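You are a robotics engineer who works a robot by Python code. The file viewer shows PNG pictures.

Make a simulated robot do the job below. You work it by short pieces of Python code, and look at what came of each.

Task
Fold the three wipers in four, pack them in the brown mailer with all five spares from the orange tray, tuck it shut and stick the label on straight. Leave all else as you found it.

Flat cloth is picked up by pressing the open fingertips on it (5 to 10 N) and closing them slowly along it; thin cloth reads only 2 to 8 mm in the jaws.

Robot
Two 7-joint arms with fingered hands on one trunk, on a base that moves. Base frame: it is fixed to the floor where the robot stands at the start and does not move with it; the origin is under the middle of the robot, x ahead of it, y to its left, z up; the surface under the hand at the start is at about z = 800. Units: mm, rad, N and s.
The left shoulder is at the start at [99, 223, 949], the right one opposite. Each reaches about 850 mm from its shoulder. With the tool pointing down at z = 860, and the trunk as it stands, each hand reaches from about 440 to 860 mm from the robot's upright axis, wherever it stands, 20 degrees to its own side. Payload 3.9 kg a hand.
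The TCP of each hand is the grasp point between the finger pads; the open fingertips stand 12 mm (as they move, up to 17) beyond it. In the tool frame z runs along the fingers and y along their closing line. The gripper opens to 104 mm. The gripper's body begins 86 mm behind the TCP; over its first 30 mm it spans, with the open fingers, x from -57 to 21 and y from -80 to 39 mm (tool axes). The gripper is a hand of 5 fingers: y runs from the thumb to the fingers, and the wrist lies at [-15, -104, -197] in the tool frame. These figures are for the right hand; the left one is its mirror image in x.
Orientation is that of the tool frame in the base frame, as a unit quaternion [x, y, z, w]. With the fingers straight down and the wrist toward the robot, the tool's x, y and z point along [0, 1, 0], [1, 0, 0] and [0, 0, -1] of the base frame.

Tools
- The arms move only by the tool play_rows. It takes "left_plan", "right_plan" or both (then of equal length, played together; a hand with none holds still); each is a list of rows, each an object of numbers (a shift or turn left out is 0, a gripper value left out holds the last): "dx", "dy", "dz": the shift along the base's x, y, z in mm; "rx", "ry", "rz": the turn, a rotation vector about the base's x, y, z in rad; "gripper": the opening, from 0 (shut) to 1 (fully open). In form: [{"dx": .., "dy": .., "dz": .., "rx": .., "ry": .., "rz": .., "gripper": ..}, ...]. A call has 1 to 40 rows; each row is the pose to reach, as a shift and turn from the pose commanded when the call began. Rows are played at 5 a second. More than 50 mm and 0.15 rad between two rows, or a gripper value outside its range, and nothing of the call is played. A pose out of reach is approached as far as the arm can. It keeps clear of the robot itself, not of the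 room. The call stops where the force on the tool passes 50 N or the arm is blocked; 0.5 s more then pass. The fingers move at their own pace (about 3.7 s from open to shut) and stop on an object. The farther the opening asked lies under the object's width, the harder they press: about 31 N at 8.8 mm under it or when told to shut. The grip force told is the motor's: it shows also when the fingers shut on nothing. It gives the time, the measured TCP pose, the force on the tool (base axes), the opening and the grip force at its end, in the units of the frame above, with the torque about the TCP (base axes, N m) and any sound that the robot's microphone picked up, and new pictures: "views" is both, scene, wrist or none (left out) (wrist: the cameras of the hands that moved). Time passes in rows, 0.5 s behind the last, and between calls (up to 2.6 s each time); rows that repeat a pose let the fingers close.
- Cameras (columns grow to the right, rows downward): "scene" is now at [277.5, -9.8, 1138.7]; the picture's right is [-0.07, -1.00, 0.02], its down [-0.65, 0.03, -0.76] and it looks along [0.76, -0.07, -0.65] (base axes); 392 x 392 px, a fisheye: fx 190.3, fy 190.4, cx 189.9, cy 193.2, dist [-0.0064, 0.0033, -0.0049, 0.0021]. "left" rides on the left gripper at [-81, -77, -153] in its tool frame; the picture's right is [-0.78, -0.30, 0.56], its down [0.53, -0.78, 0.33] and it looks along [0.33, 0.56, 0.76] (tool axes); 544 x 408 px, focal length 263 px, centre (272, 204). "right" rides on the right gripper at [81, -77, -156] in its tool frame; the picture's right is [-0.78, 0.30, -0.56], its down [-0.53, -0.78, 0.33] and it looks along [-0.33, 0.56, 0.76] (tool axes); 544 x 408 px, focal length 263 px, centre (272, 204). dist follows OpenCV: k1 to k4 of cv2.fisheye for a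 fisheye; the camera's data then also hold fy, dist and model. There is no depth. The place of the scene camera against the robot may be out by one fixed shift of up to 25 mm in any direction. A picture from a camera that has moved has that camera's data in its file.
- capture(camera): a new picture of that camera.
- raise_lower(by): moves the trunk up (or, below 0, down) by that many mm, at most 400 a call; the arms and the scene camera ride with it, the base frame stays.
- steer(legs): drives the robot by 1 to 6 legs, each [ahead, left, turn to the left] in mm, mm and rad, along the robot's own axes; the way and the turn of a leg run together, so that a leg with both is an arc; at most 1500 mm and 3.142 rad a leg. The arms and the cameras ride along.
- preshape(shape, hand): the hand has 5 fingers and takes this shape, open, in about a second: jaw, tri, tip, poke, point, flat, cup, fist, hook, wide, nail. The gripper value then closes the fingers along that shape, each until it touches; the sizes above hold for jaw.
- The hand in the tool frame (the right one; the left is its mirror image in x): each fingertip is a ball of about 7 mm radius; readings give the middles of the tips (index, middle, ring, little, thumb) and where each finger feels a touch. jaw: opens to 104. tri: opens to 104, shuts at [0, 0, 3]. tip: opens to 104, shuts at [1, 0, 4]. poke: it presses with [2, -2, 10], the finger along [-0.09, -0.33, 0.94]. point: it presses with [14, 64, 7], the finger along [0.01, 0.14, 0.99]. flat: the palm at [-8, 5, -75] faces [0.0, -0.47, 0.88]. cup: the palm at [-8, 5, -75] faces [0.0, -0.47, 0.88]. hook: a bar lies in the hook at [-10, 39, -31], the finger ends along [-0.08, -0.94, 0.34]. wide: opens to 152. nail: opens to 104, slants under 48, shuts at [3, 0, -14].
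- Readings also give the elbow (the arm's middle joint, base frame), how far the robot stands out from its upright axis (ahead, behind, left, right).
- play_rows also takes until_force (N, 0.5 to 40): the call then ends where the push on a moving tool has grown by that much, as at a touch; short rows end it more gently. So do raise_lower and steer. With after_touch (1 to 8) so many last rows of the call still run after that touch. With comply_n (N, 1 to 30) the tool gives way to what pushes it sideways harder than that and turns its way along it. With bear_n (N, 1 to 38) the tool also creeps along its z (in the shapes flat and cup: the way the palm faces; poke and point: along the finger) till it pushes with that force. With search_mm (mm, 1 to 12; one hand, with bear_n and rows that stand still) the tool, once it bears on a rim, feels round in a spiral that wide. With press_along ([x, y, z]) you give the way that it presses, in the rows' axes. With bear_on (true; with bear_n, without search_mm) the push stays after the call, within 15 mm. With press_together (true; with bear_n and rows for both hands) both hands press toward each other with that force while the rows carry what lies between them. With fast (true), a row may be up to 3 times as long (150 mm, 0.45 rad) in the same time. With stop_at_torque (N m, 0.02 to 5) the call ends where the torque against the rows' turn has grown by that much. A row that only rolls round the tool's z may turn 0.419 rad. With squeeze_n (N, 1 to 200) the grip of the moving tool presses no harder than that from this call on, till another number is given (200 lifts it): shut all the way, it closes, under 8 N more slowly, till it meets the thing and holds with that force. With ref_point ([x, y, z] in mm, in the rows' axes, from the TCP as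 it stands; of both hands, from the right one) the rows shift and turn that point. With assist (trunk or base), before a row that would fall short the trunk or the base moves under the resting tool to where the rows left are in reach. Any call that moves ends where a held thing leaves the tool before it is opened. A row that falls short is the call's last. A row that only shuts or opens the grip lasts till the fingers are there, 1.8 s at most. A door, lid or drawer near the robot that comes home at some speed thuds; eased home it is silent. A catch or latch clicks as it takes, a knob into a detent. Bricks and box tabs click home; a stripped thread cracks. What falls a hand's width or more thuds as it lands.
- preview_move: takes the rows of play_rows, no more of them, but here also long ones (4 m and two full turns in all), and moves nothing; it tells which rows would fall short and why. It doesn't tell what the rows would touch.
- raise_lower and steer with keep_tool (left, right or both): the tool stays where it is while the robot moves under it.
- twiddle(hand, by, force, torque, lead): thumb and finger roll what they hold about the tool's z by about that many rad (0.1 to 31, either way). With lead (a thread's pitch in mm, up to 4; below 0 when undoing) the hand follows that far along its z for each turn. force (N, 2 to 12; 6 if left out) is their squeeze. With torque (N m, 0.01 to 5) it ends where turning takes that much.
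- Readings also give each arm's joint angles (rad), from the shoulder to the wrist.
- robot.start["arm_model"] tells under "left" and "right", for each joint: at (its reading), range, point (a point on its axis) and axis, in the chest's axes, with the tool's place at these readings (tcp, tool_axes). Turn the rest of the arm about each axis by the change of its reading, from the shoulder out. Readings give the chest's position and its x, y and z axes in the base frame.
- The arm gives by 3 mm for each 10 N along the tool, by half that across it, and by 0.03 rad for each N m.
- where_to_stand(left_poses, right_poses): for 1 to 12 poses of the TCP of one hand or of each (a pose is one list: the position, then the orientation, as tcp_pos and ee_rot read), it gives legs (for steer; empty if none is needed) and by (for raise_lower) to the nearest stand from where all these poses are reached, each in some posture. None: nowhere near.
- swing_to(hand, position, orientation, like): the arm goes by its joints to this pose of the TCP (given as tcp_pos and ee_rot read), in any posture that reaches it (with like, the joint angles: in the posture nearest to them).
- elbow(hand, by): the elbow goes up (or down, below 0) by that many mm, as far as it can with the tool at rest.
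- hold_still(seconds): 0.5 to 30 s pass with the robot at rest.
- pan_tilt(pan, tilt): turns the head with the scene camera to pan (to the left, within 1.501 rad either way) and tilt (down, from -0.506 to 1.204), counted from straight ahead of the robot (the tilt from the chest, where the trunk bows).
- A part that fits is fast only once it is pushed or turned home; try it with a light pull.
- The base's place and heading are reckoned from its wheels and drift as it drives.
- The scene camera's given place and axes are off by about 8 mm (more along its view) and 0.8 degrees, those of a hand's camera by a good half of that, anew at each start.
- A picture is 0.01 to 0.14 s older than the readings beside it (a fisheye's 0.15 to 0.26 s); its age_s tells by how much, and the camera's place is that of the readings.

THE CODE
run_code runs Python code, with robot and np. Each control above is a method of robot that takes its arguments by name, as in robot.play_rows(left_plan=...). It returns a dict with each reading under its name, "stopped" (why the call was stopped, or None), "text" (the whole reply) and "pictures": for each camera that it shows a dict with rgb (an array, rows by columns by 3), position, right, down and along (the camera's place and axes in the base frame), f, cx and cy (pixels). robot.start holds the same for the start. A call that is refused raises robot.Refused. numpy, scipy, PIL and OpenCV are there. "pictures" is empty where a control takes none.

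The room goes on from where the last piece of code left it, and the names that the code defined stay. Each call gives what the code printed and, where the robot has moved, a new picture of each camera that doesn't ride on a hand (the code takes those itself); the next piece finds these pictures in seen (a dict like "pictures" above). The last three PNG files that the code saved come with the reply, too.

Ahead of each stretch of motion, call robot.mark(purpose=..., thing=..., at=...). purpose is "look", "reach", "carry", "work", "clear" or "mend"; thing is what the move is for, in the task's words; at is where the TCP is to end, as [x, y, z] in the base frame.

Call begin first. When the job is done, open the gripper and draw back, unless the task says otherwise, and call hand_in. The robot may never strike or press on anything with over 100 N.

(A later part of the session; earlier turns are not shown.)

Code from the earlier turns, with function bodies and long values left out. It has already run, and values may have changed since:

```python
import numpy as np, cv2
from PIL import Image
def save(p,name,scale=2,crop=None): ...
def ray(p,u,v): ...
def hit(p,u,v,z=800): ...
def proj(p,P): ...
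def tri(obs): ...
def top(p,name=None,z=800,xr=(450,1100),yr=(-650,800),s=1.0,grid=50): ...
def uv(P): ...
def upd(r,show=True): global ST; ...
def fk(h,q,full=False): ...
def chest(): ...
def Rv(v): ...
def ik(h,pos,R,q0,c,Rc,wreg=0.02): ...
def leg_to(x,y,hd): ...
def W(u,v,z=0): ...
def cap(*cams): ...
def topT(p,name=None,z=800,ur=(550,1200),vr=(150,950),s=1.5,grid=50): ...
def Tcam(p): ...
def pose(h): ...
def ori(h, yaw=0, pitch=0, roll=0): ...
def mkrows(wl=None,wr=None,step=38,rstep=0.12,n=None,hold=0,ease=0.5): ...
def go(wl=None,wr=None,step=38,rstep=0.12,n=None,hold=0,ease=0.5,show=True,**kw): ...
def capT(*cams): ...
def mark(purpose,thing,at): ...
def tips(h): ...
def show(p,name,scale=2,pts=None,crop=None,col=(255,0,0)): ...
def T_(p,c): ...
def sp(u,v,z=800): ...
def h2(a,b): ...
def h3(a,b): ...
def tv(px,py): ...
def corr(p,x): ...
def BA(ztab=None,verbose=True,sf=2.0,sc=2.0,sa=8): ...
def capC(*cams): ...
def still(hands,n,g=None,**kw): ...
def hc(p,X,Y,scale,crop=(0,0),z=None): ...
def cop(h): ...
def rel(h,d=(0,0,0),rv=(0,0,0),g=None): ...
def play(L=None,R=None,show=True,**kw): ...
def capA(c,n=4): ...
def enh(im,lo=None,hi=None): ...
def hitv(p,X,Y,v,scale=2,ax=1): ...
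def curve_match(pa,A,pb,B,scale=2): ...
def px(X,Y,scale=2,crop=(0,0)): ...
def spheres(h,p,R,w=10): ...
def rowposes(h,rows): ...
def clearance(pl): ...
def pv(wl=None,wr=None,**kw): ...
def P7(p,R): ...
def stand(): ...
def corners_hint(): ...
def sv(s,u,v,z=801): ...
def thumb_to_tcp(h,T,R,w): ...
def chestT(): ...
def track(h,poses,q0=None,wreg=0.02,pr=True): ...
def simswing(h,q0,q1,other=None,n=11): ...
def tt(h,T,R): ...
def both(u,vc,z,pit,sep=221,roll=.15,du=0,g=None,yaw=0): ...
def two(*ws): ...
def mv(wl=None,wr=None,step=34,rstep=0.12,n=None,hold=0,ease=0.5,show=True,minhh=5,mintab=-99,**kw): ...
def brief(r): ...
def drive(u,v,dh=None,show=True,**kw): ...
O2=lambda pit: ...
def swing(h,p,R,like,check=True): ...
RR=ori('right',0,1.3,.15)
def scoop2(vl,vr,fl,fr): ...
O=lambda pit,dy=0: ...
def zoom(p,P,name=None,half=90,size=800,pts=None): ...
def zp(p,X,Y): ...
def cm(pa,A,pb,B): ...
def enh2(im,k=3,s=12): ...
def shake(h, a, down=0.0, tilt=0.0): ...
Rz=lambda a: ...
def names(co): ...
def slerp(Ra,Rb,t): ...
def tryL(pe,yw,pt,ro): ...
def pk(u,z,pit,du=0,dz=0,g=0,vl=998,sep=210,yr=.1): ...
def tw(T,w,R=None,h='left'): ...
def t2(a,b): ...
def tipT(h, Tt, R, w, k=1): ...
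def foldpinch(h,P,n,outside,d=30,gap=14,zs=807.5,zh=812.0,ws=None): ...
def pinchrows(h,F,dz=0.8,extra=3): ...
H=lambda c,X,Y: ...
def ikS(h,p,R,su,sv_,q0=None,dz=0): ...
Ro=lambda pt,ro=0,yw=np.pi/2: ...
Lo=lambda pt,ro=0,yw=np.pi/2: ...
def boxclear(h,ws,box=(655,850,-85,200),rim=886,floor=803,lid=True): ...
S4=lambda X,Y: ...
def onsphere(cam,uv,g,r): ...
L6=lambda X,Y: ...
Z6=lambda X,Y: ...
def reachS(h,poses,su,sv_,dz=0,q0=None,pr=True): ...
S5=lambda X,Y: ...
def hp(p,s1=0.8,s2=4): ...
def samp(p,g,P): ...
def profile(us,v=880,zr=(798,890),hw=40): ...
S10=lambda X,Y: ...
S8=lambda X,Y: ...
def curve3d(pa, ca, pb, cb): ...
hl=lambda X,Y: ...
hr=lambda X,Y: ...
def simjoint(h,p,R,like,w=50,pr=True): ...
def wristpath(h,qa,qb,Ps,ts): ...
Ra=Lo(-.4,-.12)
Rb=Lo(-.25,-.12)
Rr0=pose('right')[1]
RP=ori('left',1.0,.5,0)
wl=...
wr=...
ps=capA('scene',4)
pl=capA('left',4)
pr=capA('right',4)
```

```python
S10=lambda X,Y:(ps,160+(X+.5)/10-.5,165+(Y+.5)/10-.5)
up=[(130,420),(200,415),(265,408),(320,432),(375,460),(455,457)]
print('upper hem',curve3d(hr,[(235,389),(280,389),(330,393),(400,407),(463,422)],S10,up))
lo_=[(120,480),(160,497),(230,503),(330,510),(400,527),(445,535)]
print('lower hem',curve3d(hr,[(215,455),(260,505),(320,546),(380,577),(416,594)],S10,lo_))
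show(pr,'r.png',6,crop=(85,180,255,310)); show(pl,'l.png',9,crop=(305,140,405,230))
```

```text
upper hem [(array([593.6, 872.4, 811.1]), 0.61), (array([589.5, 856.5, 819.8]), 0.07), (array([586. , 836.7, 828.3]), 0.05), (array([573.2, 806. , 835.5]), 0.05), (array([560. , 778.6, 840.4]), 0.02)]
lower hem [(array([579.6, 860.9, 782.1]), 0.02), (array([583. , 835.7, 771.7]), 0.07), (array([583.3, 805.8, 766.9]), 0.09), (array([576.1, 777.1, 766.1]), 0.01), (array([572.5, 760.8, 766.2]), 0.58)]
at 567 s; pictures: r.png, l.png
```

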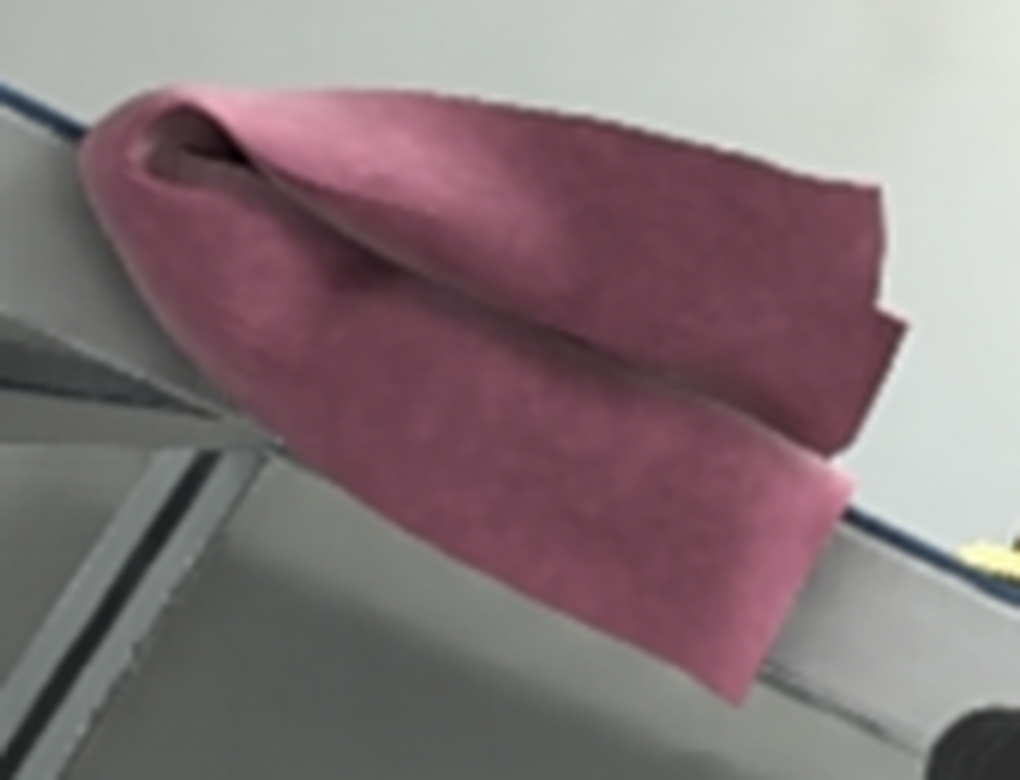

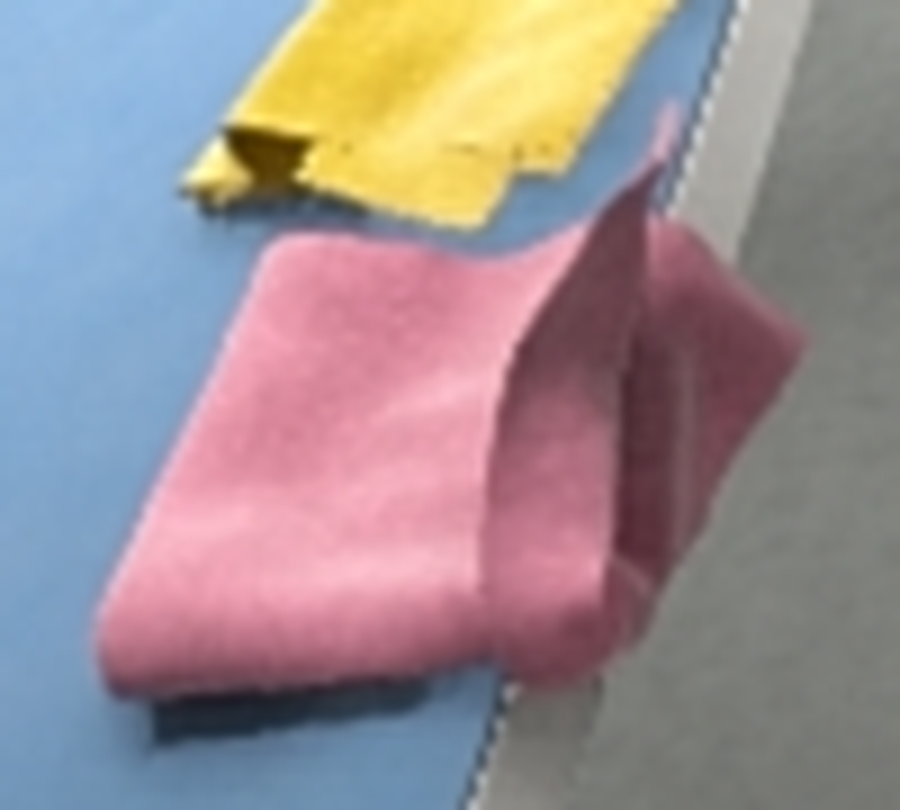

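```python
R15=ori('right',0,1.55,.15); vS=828
t_=lambda T,w=85,R=R15:tw(T,w,R,'right')
wr=[t_((530,800,758),85,ori('right',0,1.45,.15)),t_((562,vS,752)),t_((590,vS,753)),t_((590,vS,759.5)),t_((582,vS,762.5)),t_((580.5,vS,769))]
track('right',wr[1:])
mark('reach','pink wiper',wr[-1][0])
mv(None,wr[:2],step=22,show=False)
pr0_=capA('right',3)
mv(None,wr[2:],step=8)
pr=capA('right',4); pl=capA('left',4)
show(pr0_,'r0.png',5,crop=(170,210,350,380)); show(pr,'r.png',5,crop=(170,210,350,380)); show(pl,'l.png',8,crop=(305,130,425,230)); print(tips('right').round(1))
```

```text
0 [0.33, 0.18, -1.38, 1.13, -1.99, -1.5, 2.3] e=0,0.00 elbow [262. 552. 869.]
1 [0.39, 0.16, -1.37, 1.07, -1.95, -1.48, 2.35] e=0,0.00 elbow [278. 561. 874.]
2 [0.39, 0.17, -1.37, 1.1, -1.95, -1.47, 2.33] e=0,0.00 elbow [278. 556. 874.]
3 [0.37, 0.18, -1.36, 1.14, -1.96, -1.47, 2.3] e=0,0.00 elbow [273. 552. 873.]
4 [0.37, 0.2, -1.36, 1.18, -1.96, -1.46, 2.28] e=0,0.00 elbow [272. 547. 873.]
7 rows hand-hand (208, 6, 12, 9)  table (np.float64(-0.1), 6, 'right', 16)
t=571.1 stopped=None
 L uvz[ 519.15 1060.19  959.8 ] z^[0.26, -0.4, -0.88] y^[0.48, -0.74, 0.48] F[-0.1  -0.02 -0.1 ] w=41.5 g=0.1 q=[0.3, 1.6, -0.6, 2.1, -0.6, 0.4, 1.9]
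 R uvz[578.23 827.29 818.6 ] z^[0.99, 0.16, -0.03] y^[0.03, 0.0, 1.0] F[-3.18  1.52 -1.9 ] w=84.8 g=0.0 q=[0.4, 0.2, -1.5, 1.2, -1.9, -1.5, 2.3]
[[582.6 833.5 868. ]
 [585.4 816.7 867.7]
 [584.1 799.5 868.3]
 [570.2 782.2 868.2]
 [579.5 827.8 768.4]]
at 571 s; pictures: scene, r0.png, r.png, l.png
```

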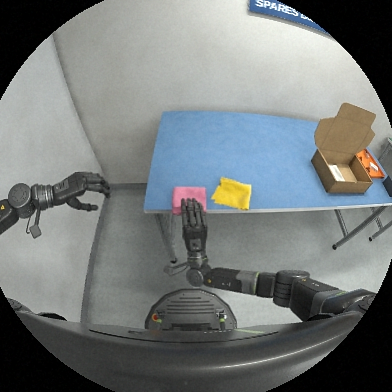

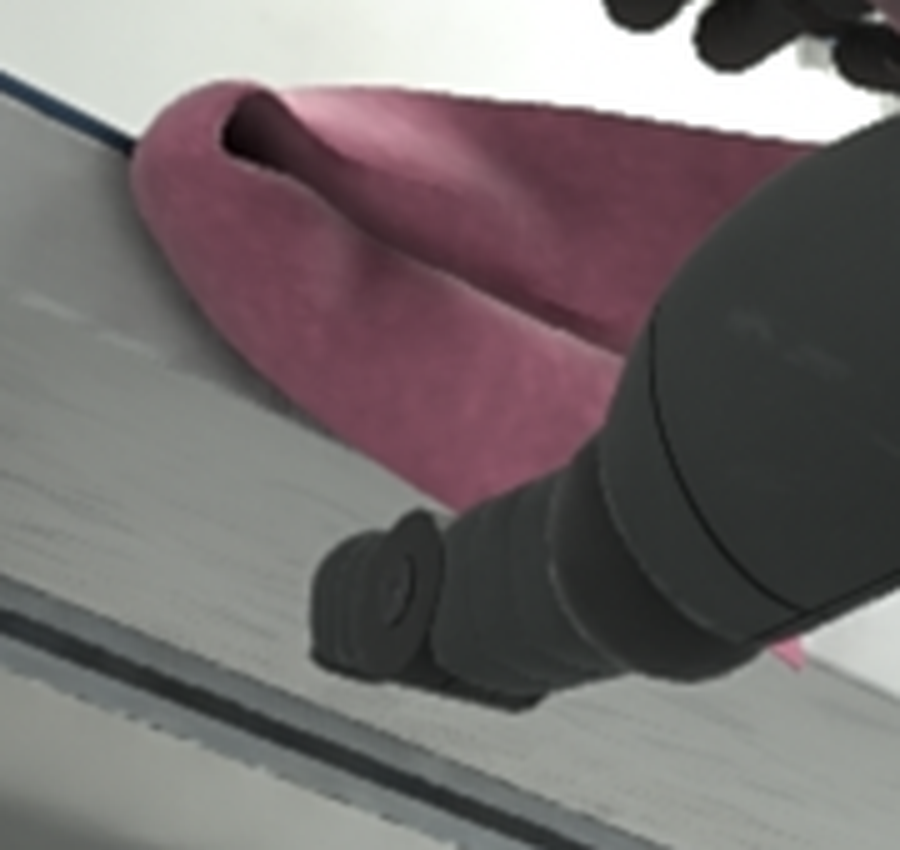

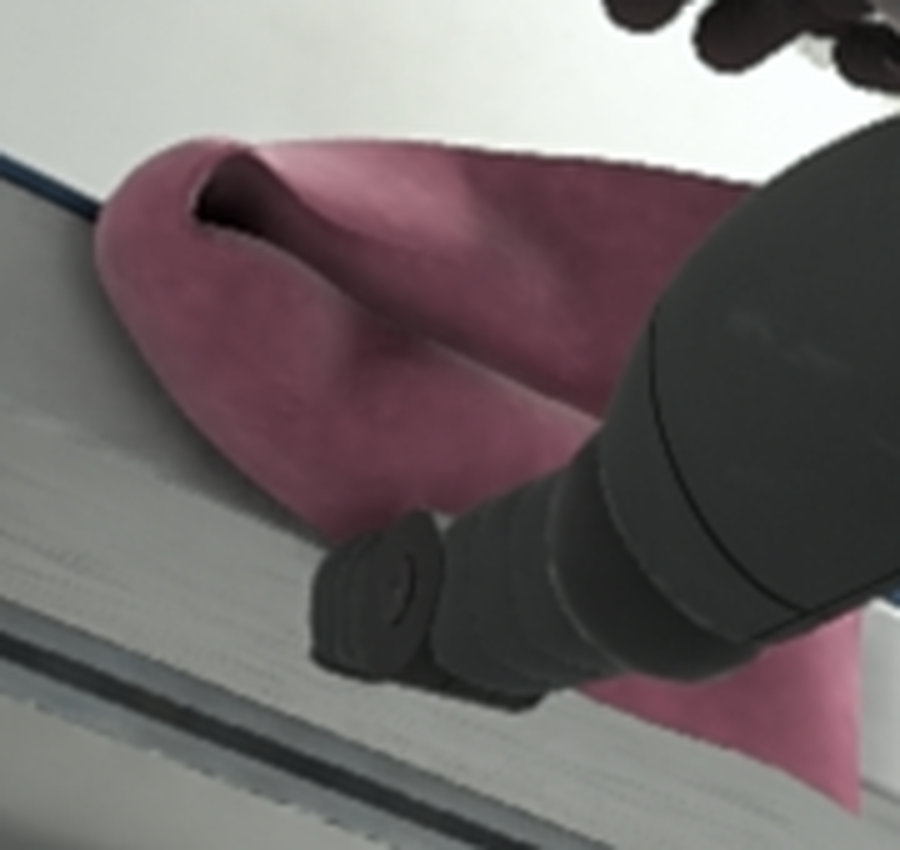

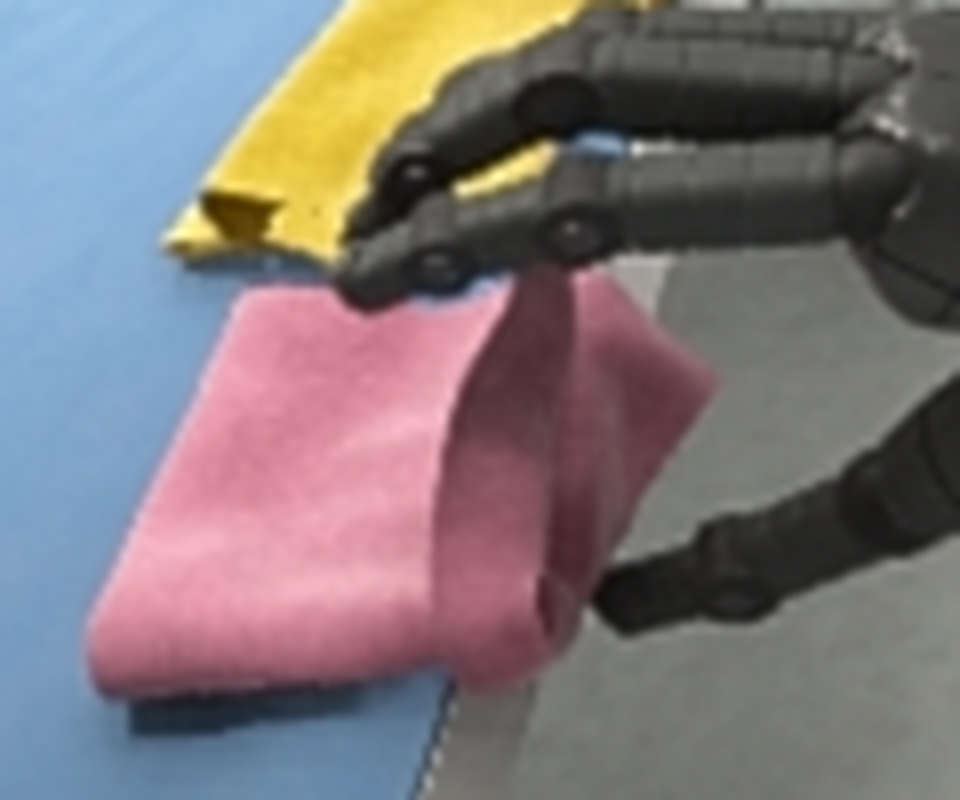

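```python
wr=[t_((577,832,763)),t_((578,852,764)),t_((581,866,770)),t_((581.5,866,780)),t_((581,864,787))]
mark('mend','pink wiper',wr[-1][0])
mv(None,wr,step=10)
pr=capA('right',4); pl=capA('left',4)
show(pr,'r.png',5,crop=(170,210,370,380)); show(pl,'l.png',8,crop=(305,130,425,240)); print(tips('right').round(1))
```

```text
7 rows hand-hand (168, 6, 12, 9)  table (np.float64(-7.5), 5, 'right', 16)
t=572.9 stopped=None
 L uvz[ 519.15 1060.19  959.8 ] z^[0.26, -0.4, -0.88] y^[0.48, -0.74, 0.48] F[-0.21  0.07  0.  ] w=41.5 g=0.1 q=[0.3, 1.6, -0.6, 2.1, -0.6, 0.4, 1.9]
 R uvz[579.35 864.12 837.6 ] z^[0.99, 0.15, -0.02] y^[0.02, 0.0, 1.0] F[-3.21  1.72 -1.8 ] w=84.8 g=0.1 q=[0.4, 0.1, -1.5, 1.2, -1.9, -1.5, 2.2]
[[583.5 870.4 887. ]
 [586.1 853.5 886.8]
 [584.7 836.3 887.3]
 [570.7 819.2 887.2]
 [580.9 864.5 787.4]]
at 573 s; pictures: scene, r.png, l.png
```

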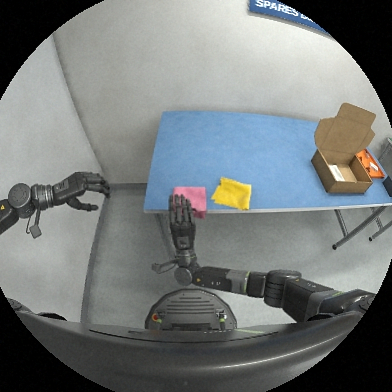

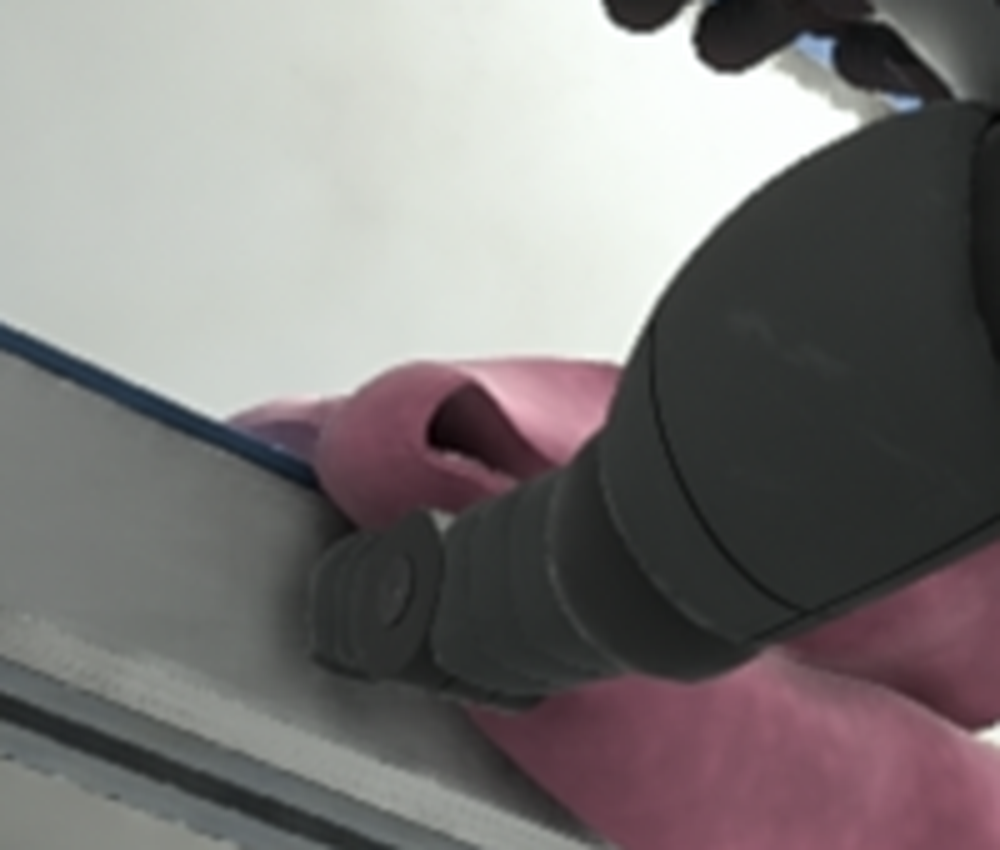

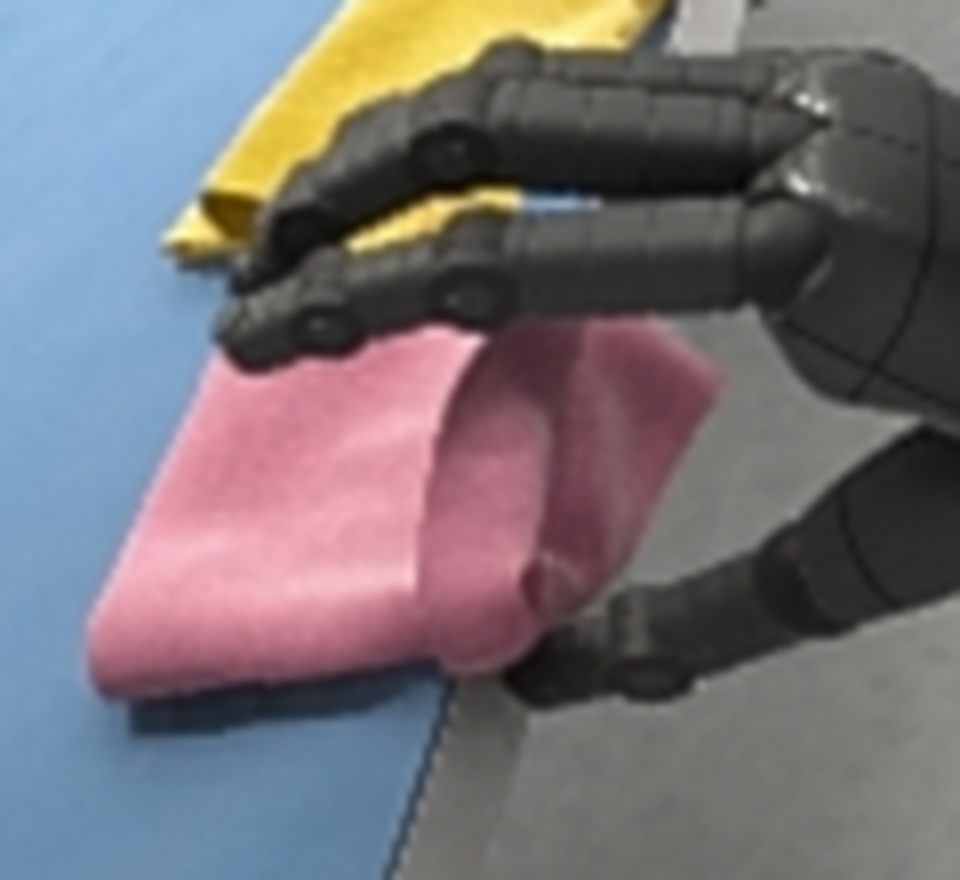

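```python
R6=ori('right',0,.6,.1); R10=ori('right',0,1.05,.13)
f_=lambda T,R=R6,w=85:(tipT('right',T,R,w,1),R,w)
wr=[t_((566,856,778),85,ori('right',0,1.45,.15)),f_((604,832,858),R10),f_((616,824,838)),f_((612,824,823)),f_((595,827,821)),f_((576,830,817)),f_((558,830,808)),f_((542,830,802))]
for w in wr: print(w[0].round(),(w[0]+w[1]@np.array([0,-50,3])).round())
mark('mend','pink wiper',wr[-1][0])
mv(None,wr,step=14,rstep=.1)
ps=capA('scene',4); pr=capA('right',4); pl=capA('left',4)
show(pr,'r.png',2); show(pl,'l.png',8,crop=(305,130,425,240)); show(ps,'s.png',10,crop=(160,165,260,235))
```

```text
[569. 856. 828.] [566. 856. 778.]
[575. 842. 818.] [552. 843. 773.]
[572. 835. 814.] [533. 835. 784.]
[568. 835. 799.] [529. 835. 769.]
[551. 838. 797.] [512. 838. 767.]
[532. 841. 793.] [493. 841. 763.]
[514. 841. 784.] [475. 841. 754.]
[498. 841. 778.] [459. 841. 748.]
18 rows hand-hand (157, 9, 12, 0)  table (np.float64(0.8), 0, 'right', 16)
t=577.0 stopped=None
 L uvz[ 519.14 1060.29  960.1 ] z^[0.26, -0.4, -0.88] y^[0.48, -0.74, 0.48] F[-0.06  0.4  -0.2 ] w=41.5 g=0.0 q=[0.3, 1.6, -0.6, 2.1, -0.6, 0.4, 1.9]
 R uvz[497.64 840.57 778.2 ] z^[0.56, 0.1, -0.82] y^[0.83, 0.0, 0.56] F[ 0.41 -0.04 -0.5 ] w=85.0 g=0.0 q=[0.2, 0.3, -1.3, 1.9, -1.0, -1.3, 1.4]
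at 577 s; pictures: scene, r.png, l.png, s.png
```

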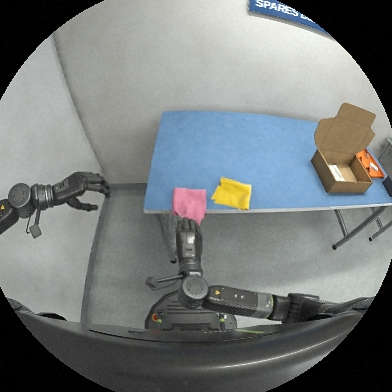

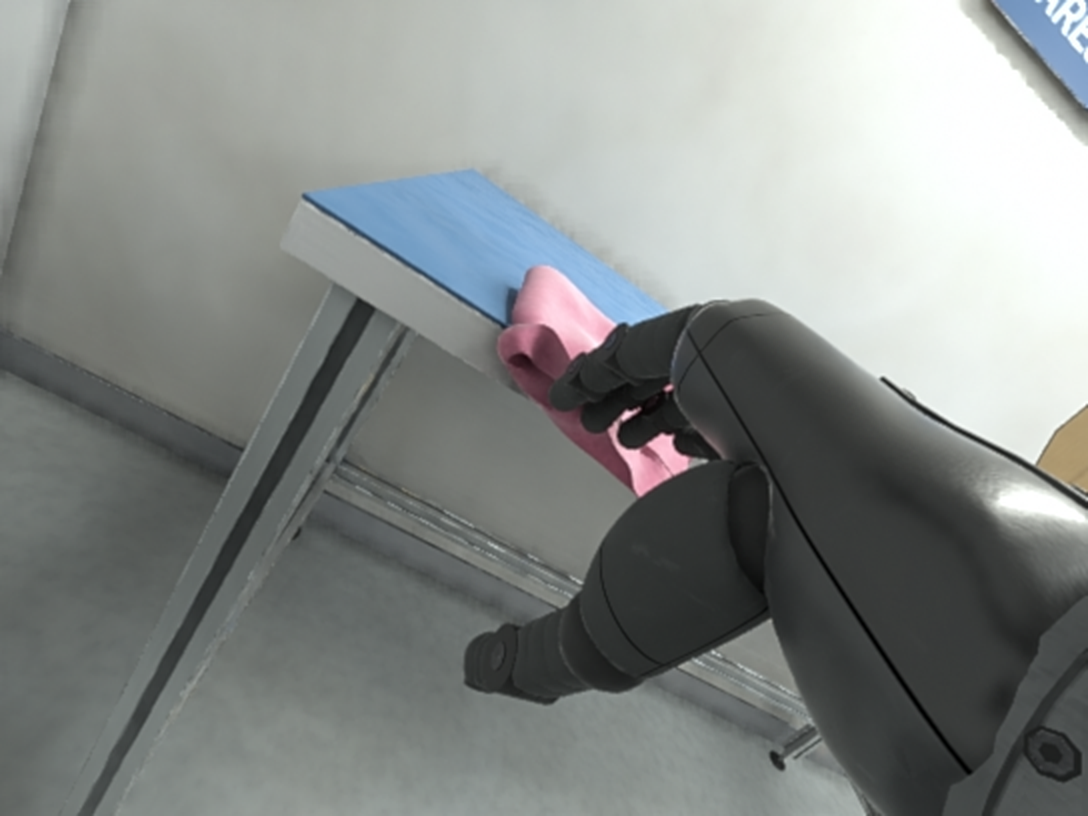

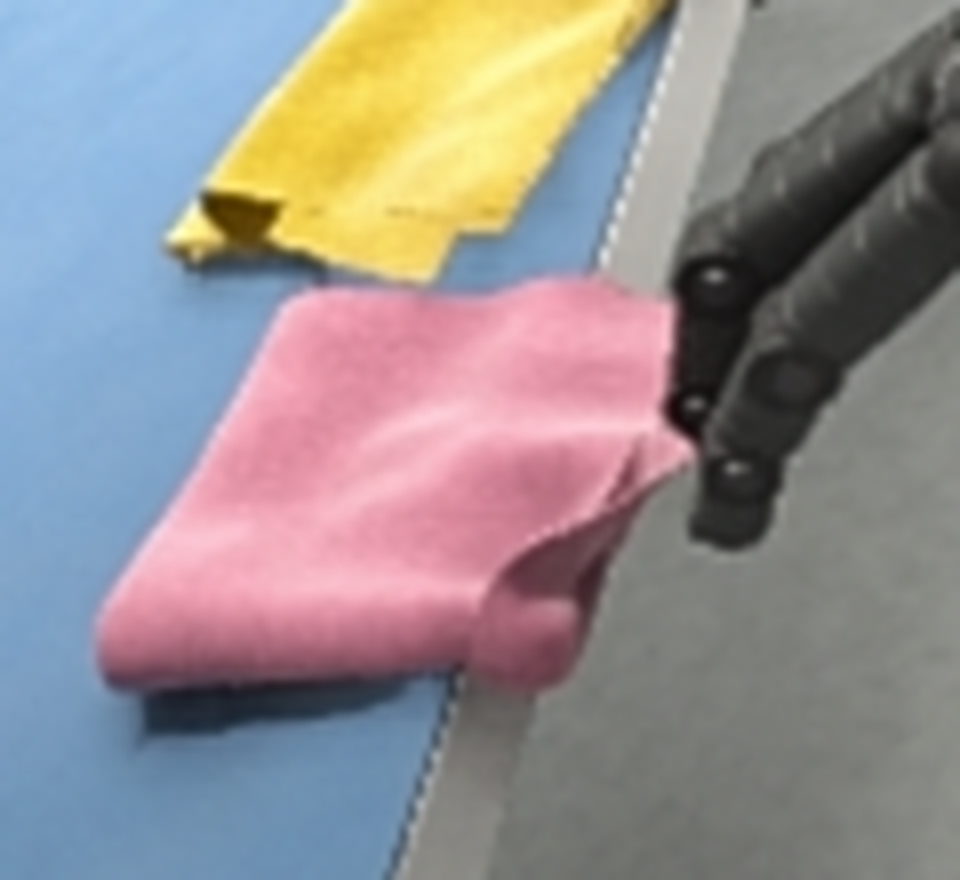

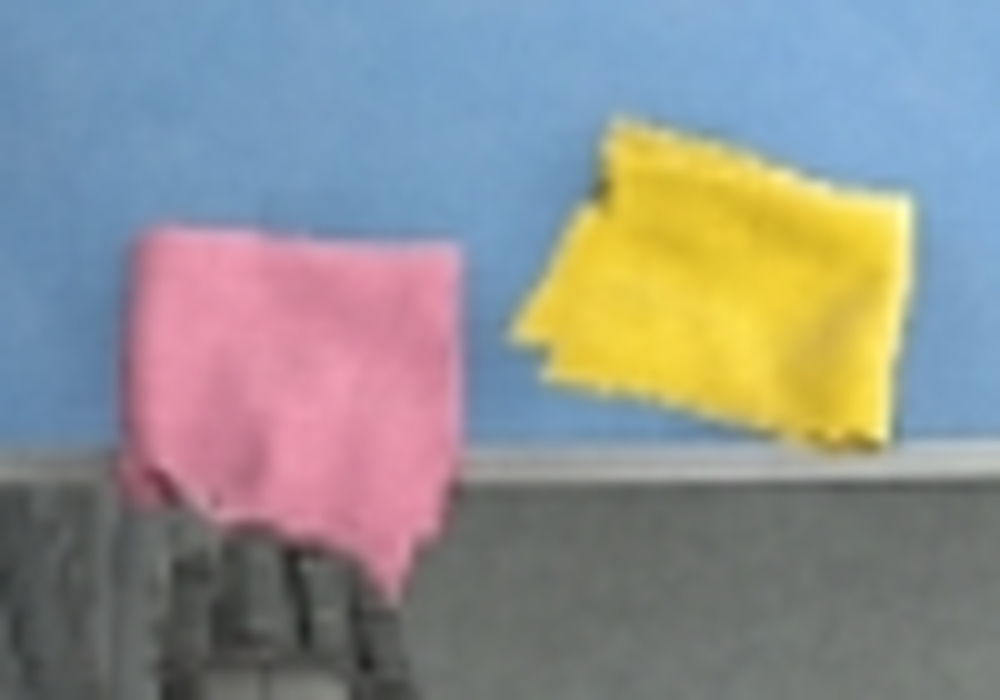

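```python
wr=[f_((528,830,806),ori('right',0,.7,.1)),t_((500,828,748),80,ori('right',0,1.15,.14)),t_((528,822,745),75)]
mark('reach','pink wiper',wr[-1][0])
mv(None,wr,step=18,rstep=.1)
ps=capA('scene',4); pr=capA('right',4); pl=capA('left',4)
show(pr,'r.png',5,crop=(170,190,370,380)); show(pl,'l.png',8,crop=(305,130,425,240)); show(ps,'s.png',10,crop=(160,165,260,235))
```

```text
11 rows hand-hand (212, 0, 12, 9)  table (np.float64(43.4), 0, 'right', 13)
t=580.0 stopped=None
 L uvz[ 519.33 1060.32  960.1 ] z^[0.26, -0.4, -0.88] y^[0.48, -0.74, 0.48] F[ 0.13  0.43 -0.1 ] w=41.5 g=0.1 q=[0.3, 1.6, -0.6, 2.1, -0.6, 0.4, 1.9]
 R uvz[526.19 820.92 790.6 ] z^[0.99, 0.15, -0.02] y^[0.02, 0.0, 1.0] F[-3.38  1.49 -1.7 ] w=73.4 g=0.0 q=[0.3, 0.2, -1.5, 1.2, -2.0, -1.6, 2.3]
at 580 s; pictures: scene, r.png, l.png, s.png
```

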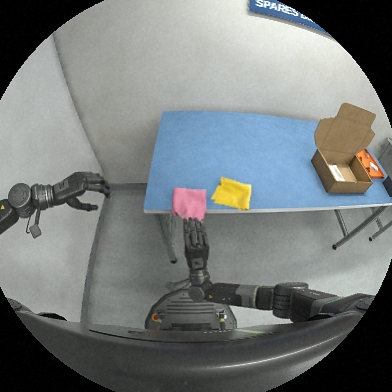

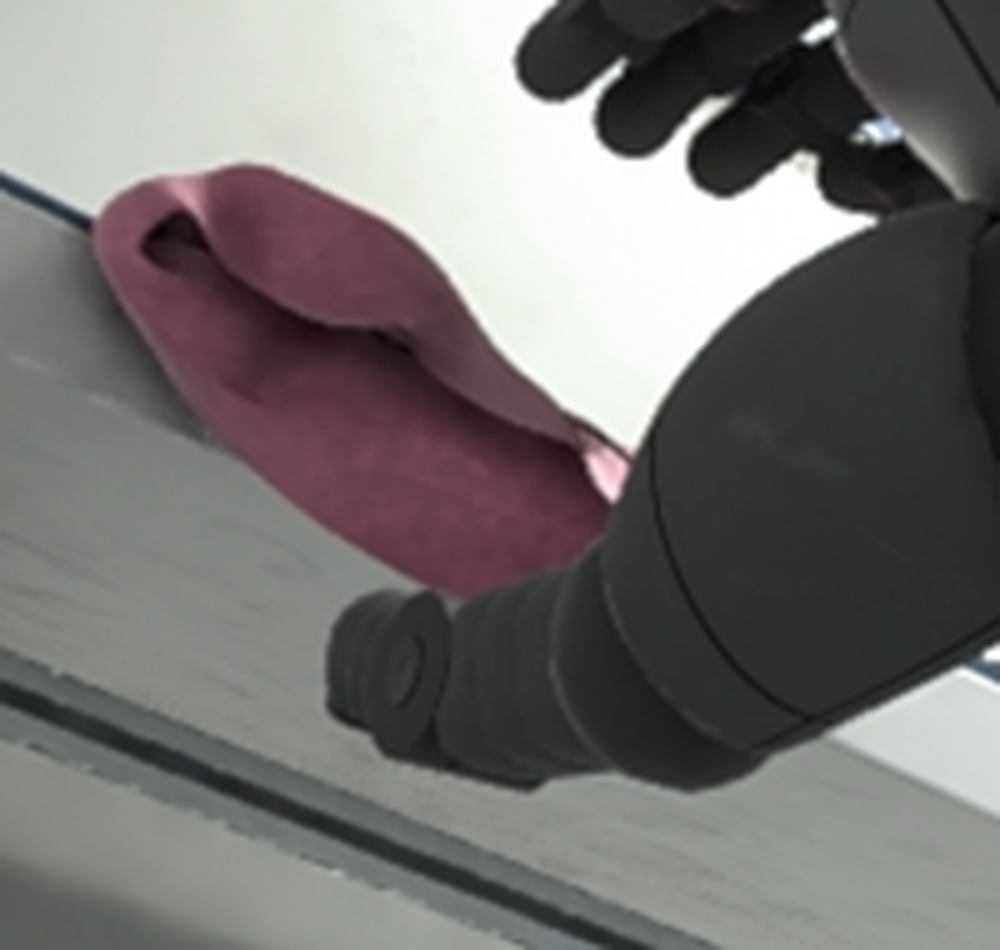

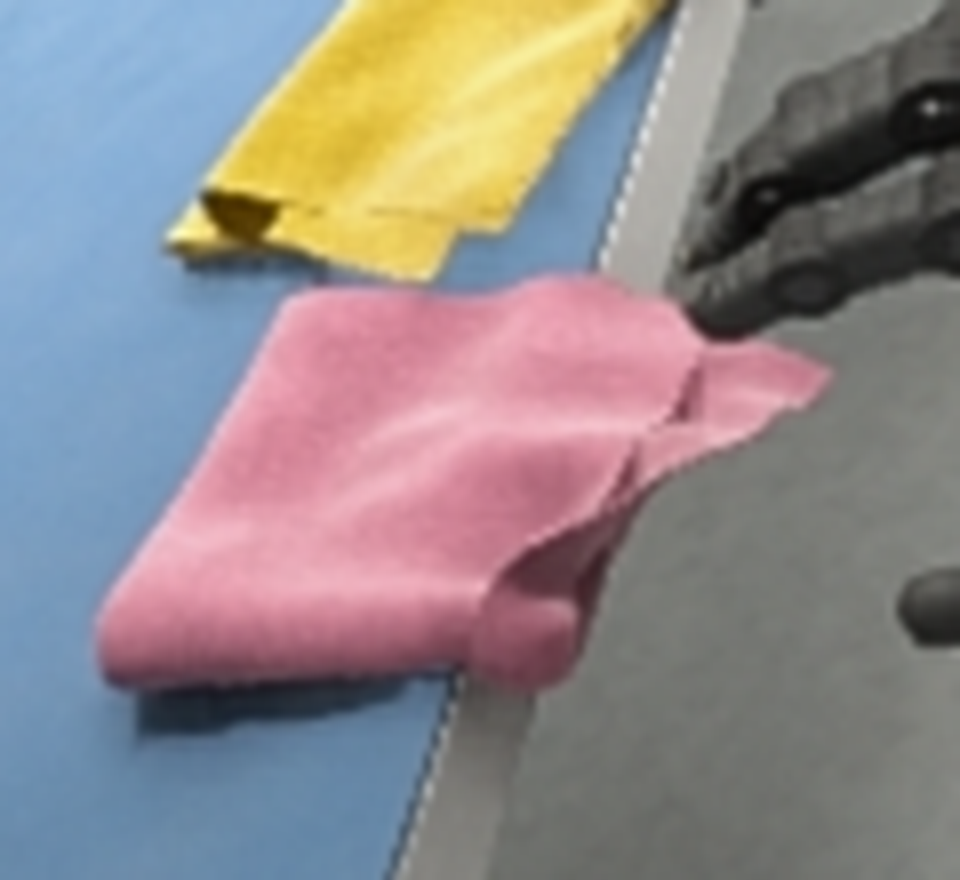

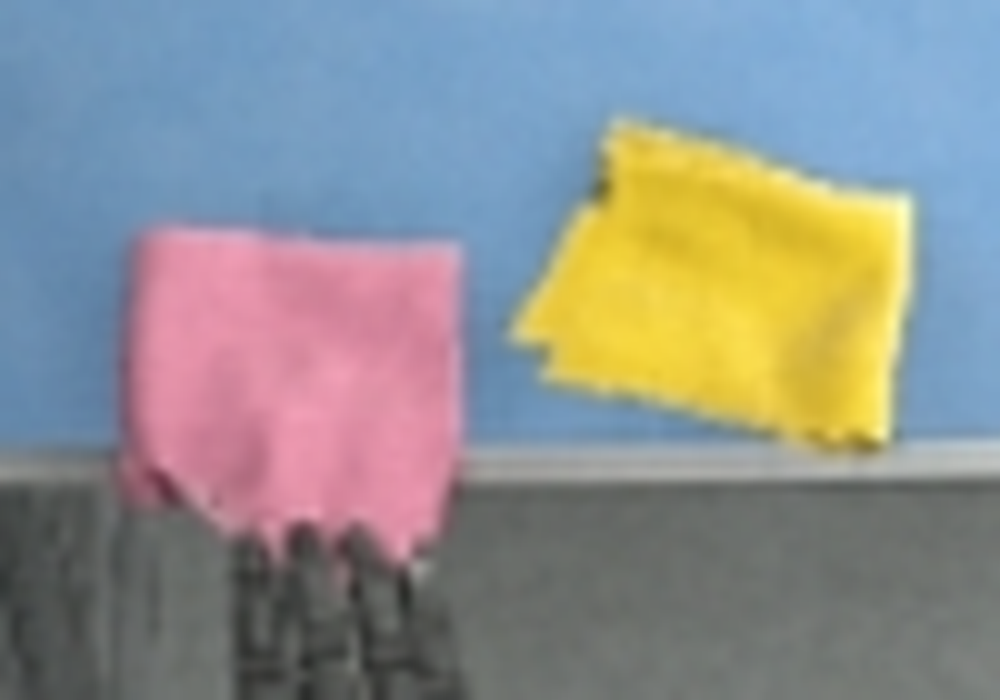

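```python
def cutu(p,uv,u):
    d=ray(p,*uv); o=np.array(p['position']); return o+d*(u-o[0])/d[0]
C5=lambda X,Y:(170+(X+.5)/5-.5,190+(Y+.5)/5-.5)
print('cam',pr['position'].round())
for q in [(150,350),(215,440),(300,510),(370,560),(460,598)]: print('hem',cutu(pr,C5(*q),585).round(1))
for q in [(20,350),(120,398),(830,745),(990,818)]: print('slab low',cutu(pr,C5(*q),589).round(1))
for q in [(20,190),(990,680)]: print('slab top',cutu(pr,C5(*q),589).round(1))
L8=lambda X,Y:(pl,305+(X+.5)/8-.5,130+(Y+.5)/8-.5); R5=lambda X,Y:(pr,*C5(X,Y))
print(curve3d(R5,[(245,165),(330,195),(400,232),(480,335),(560,410)],L8,[(480,595),(530,548),(600,510),(650,490),(740,440),(830,372)]))
```

```text
cam [361. 878. 719.]
hem [585.  858.7 780.4]
hem [585.  842.3 771.6]
hem [585.  824.3 767.2]
hem [585.  809.7 764.6]
hem [585.  792.1 765.1]
slab low [589.  877.2 772.4]
slab low [589.  859.1 772.2]
slab low [589.  709.8 769.7]
slab low [589.  670.1 770. ]
slab top [589.  890.3 796.5]
slab top [589.  673.9 794.9]
[(array([572.7, 859.6, 812.7]), 0.05), (array([559.9, 845.9, 809.3]), 0.05), (array([549.6, 834.9, 804.5]), 0.05), (array([547. , 817.3, 794.2]), 0.06), (array([543.1, 802.3, 787.7]), 0.05)]
at 580 s; pictures: none, as the robot has not moved
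```

```python
vS=811
wr=[t_((565,vS+2,749),75),t_((595,vS,751),75),t_((595,vS,761),75),t_((583,vS,762.5),75),t_((579,vS,766),75)]
mark('reach','pink wiper',wr[-1][0])
mv(None,wr,step=10)
pr=capA('right',4); pl=capA('left',4)
show(pr,'r.png',5,crop=(170,190,370,380)); show(pl,'l.png',8,crop=(305,130,425,240)); print(tips('right').round(1))
```

```text
11 rows hand-hand (229, 10, 12, 9)  table (np.float64(3.2), 10, 'right', 16)
t=582.6 stopped=None
 L uvz[ 519.55 1060.25  960.  ] z^[0.26, -0.4, -0.88] y^[0.48, -0.74, 0.48] F[ 0.07  0.21 -0.1 ] w=41.5 g=0.0 q=[0.3, 1.6, -0.6, 2.1, -0.6, 0.4, 1.9]
 R uvz[576.95 810.58 810.5 ] z^[0.99, 0.15, -0.03] y^[0.03, 0.0, 1.0] F[-3.1   1.63 -1.8 ] w=73.4 g=0.0 q=[0.4, 0.2, -1.4, 1.2, -1.9, -1.5, 2.3]
[[581.2 817.3 853.9]
 [584.  800.2 854.2]
 [582.  783.  855.6]
 [570.8 767.6 856.6]
 [579.1 811.3 765.4]]
at 583 s; pictures: scene, r.png, l.png
```

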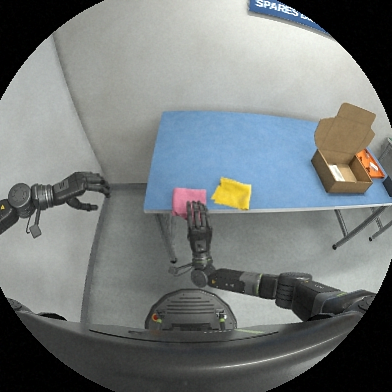

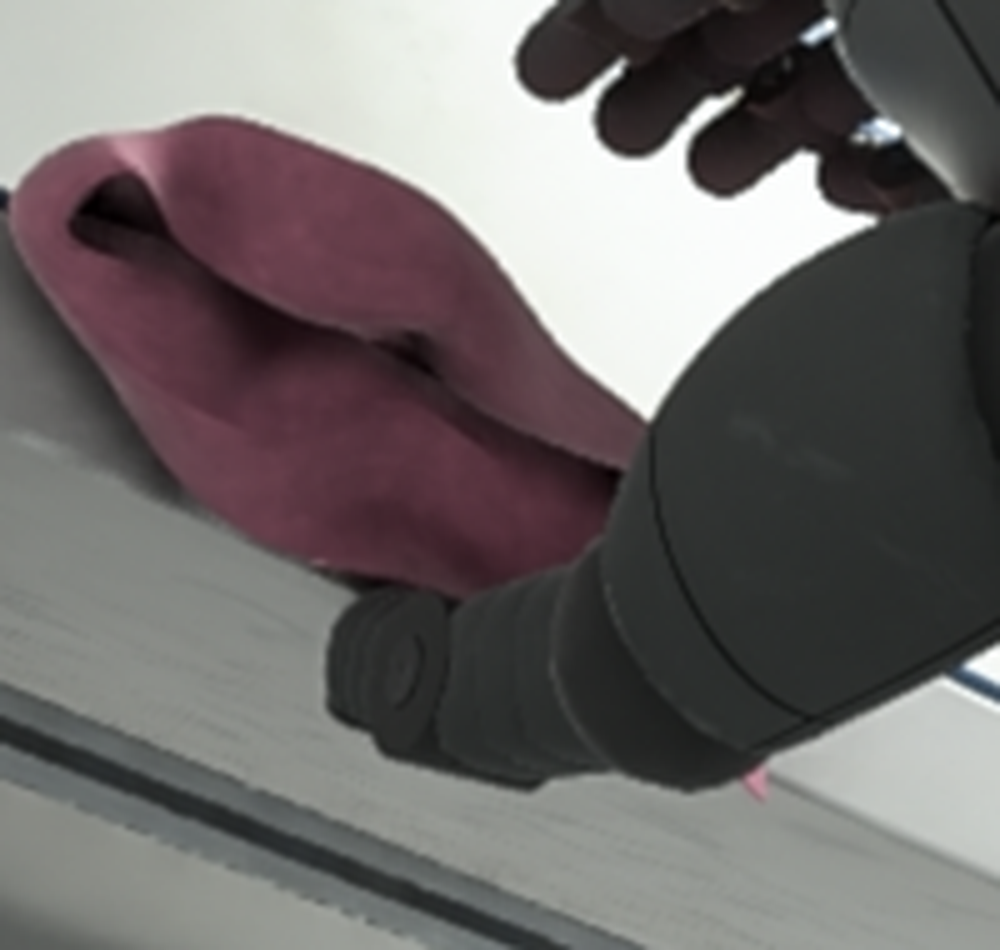

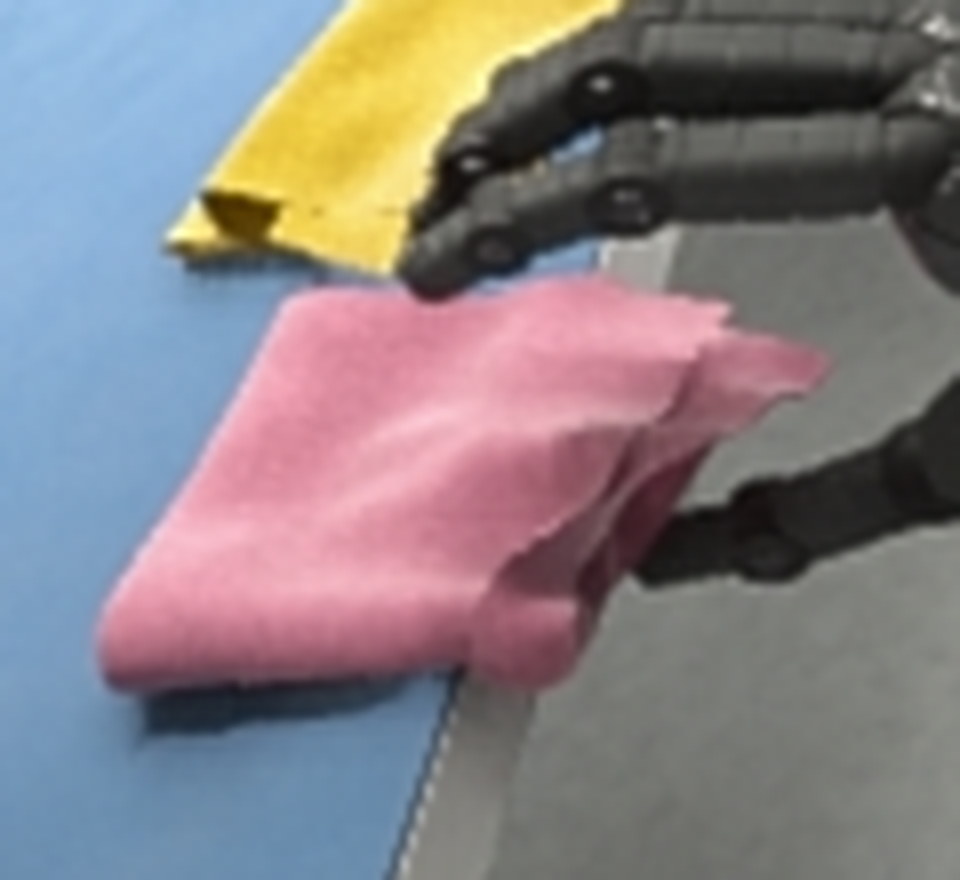

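```python
wr=[t_((581,vS,769),75),t_((581.3,vS,774),75),t_((578,vS,779),75),t_((573,vS,785),75)]
mv(None,wr,step=5)
pr=capA('right',6); pl=capA('left',4)
im=show(pr,None,6,crop=(175,220,345,370)); Image.fromarray((255*(im/255.)**.65).astype(np.uint8)).save('r.png'); show(pl,'l.png',8,crop=(305,130,425,240)); print(tips('right').round(1))
```

```text
6 rows hand-hand (221, 5, 12, 9)  table (np.float64(-6.1), 2, 'right', 16)
t=584.2 stopped=None
 L uvz[ 519.53 1060.35  960.  ] z^[0.26, -0.4, -0.88] y^[0.48, -0.74, 0.48] F[ 0.15  0.33 -0.1 ] w=41.5 g=0.0 q=[0.3, 1.6, -0.6, 2.1, -0.6, 0.4, 1.9]
 R uvz[571.67 810.65 830.3 ] z^[0.99, 0.15, -0.01] y^[0.02, -0.01, 1.0] F[-3.29  1.6  -1.7 ] w=73.4 g=0.0 q=[0.4, 0.3, -1.5, 1.3, -1.9, -1.5, 2.2]
[[575.5 817.  873.8]
 [578.2 799.9 874. ]
 [576.3 782.8 875.3]
 [565.  767.3 876.1]
 [574.3 811.7 785.3]]
at 584 s; pictures: scene, r.png, l.png
```

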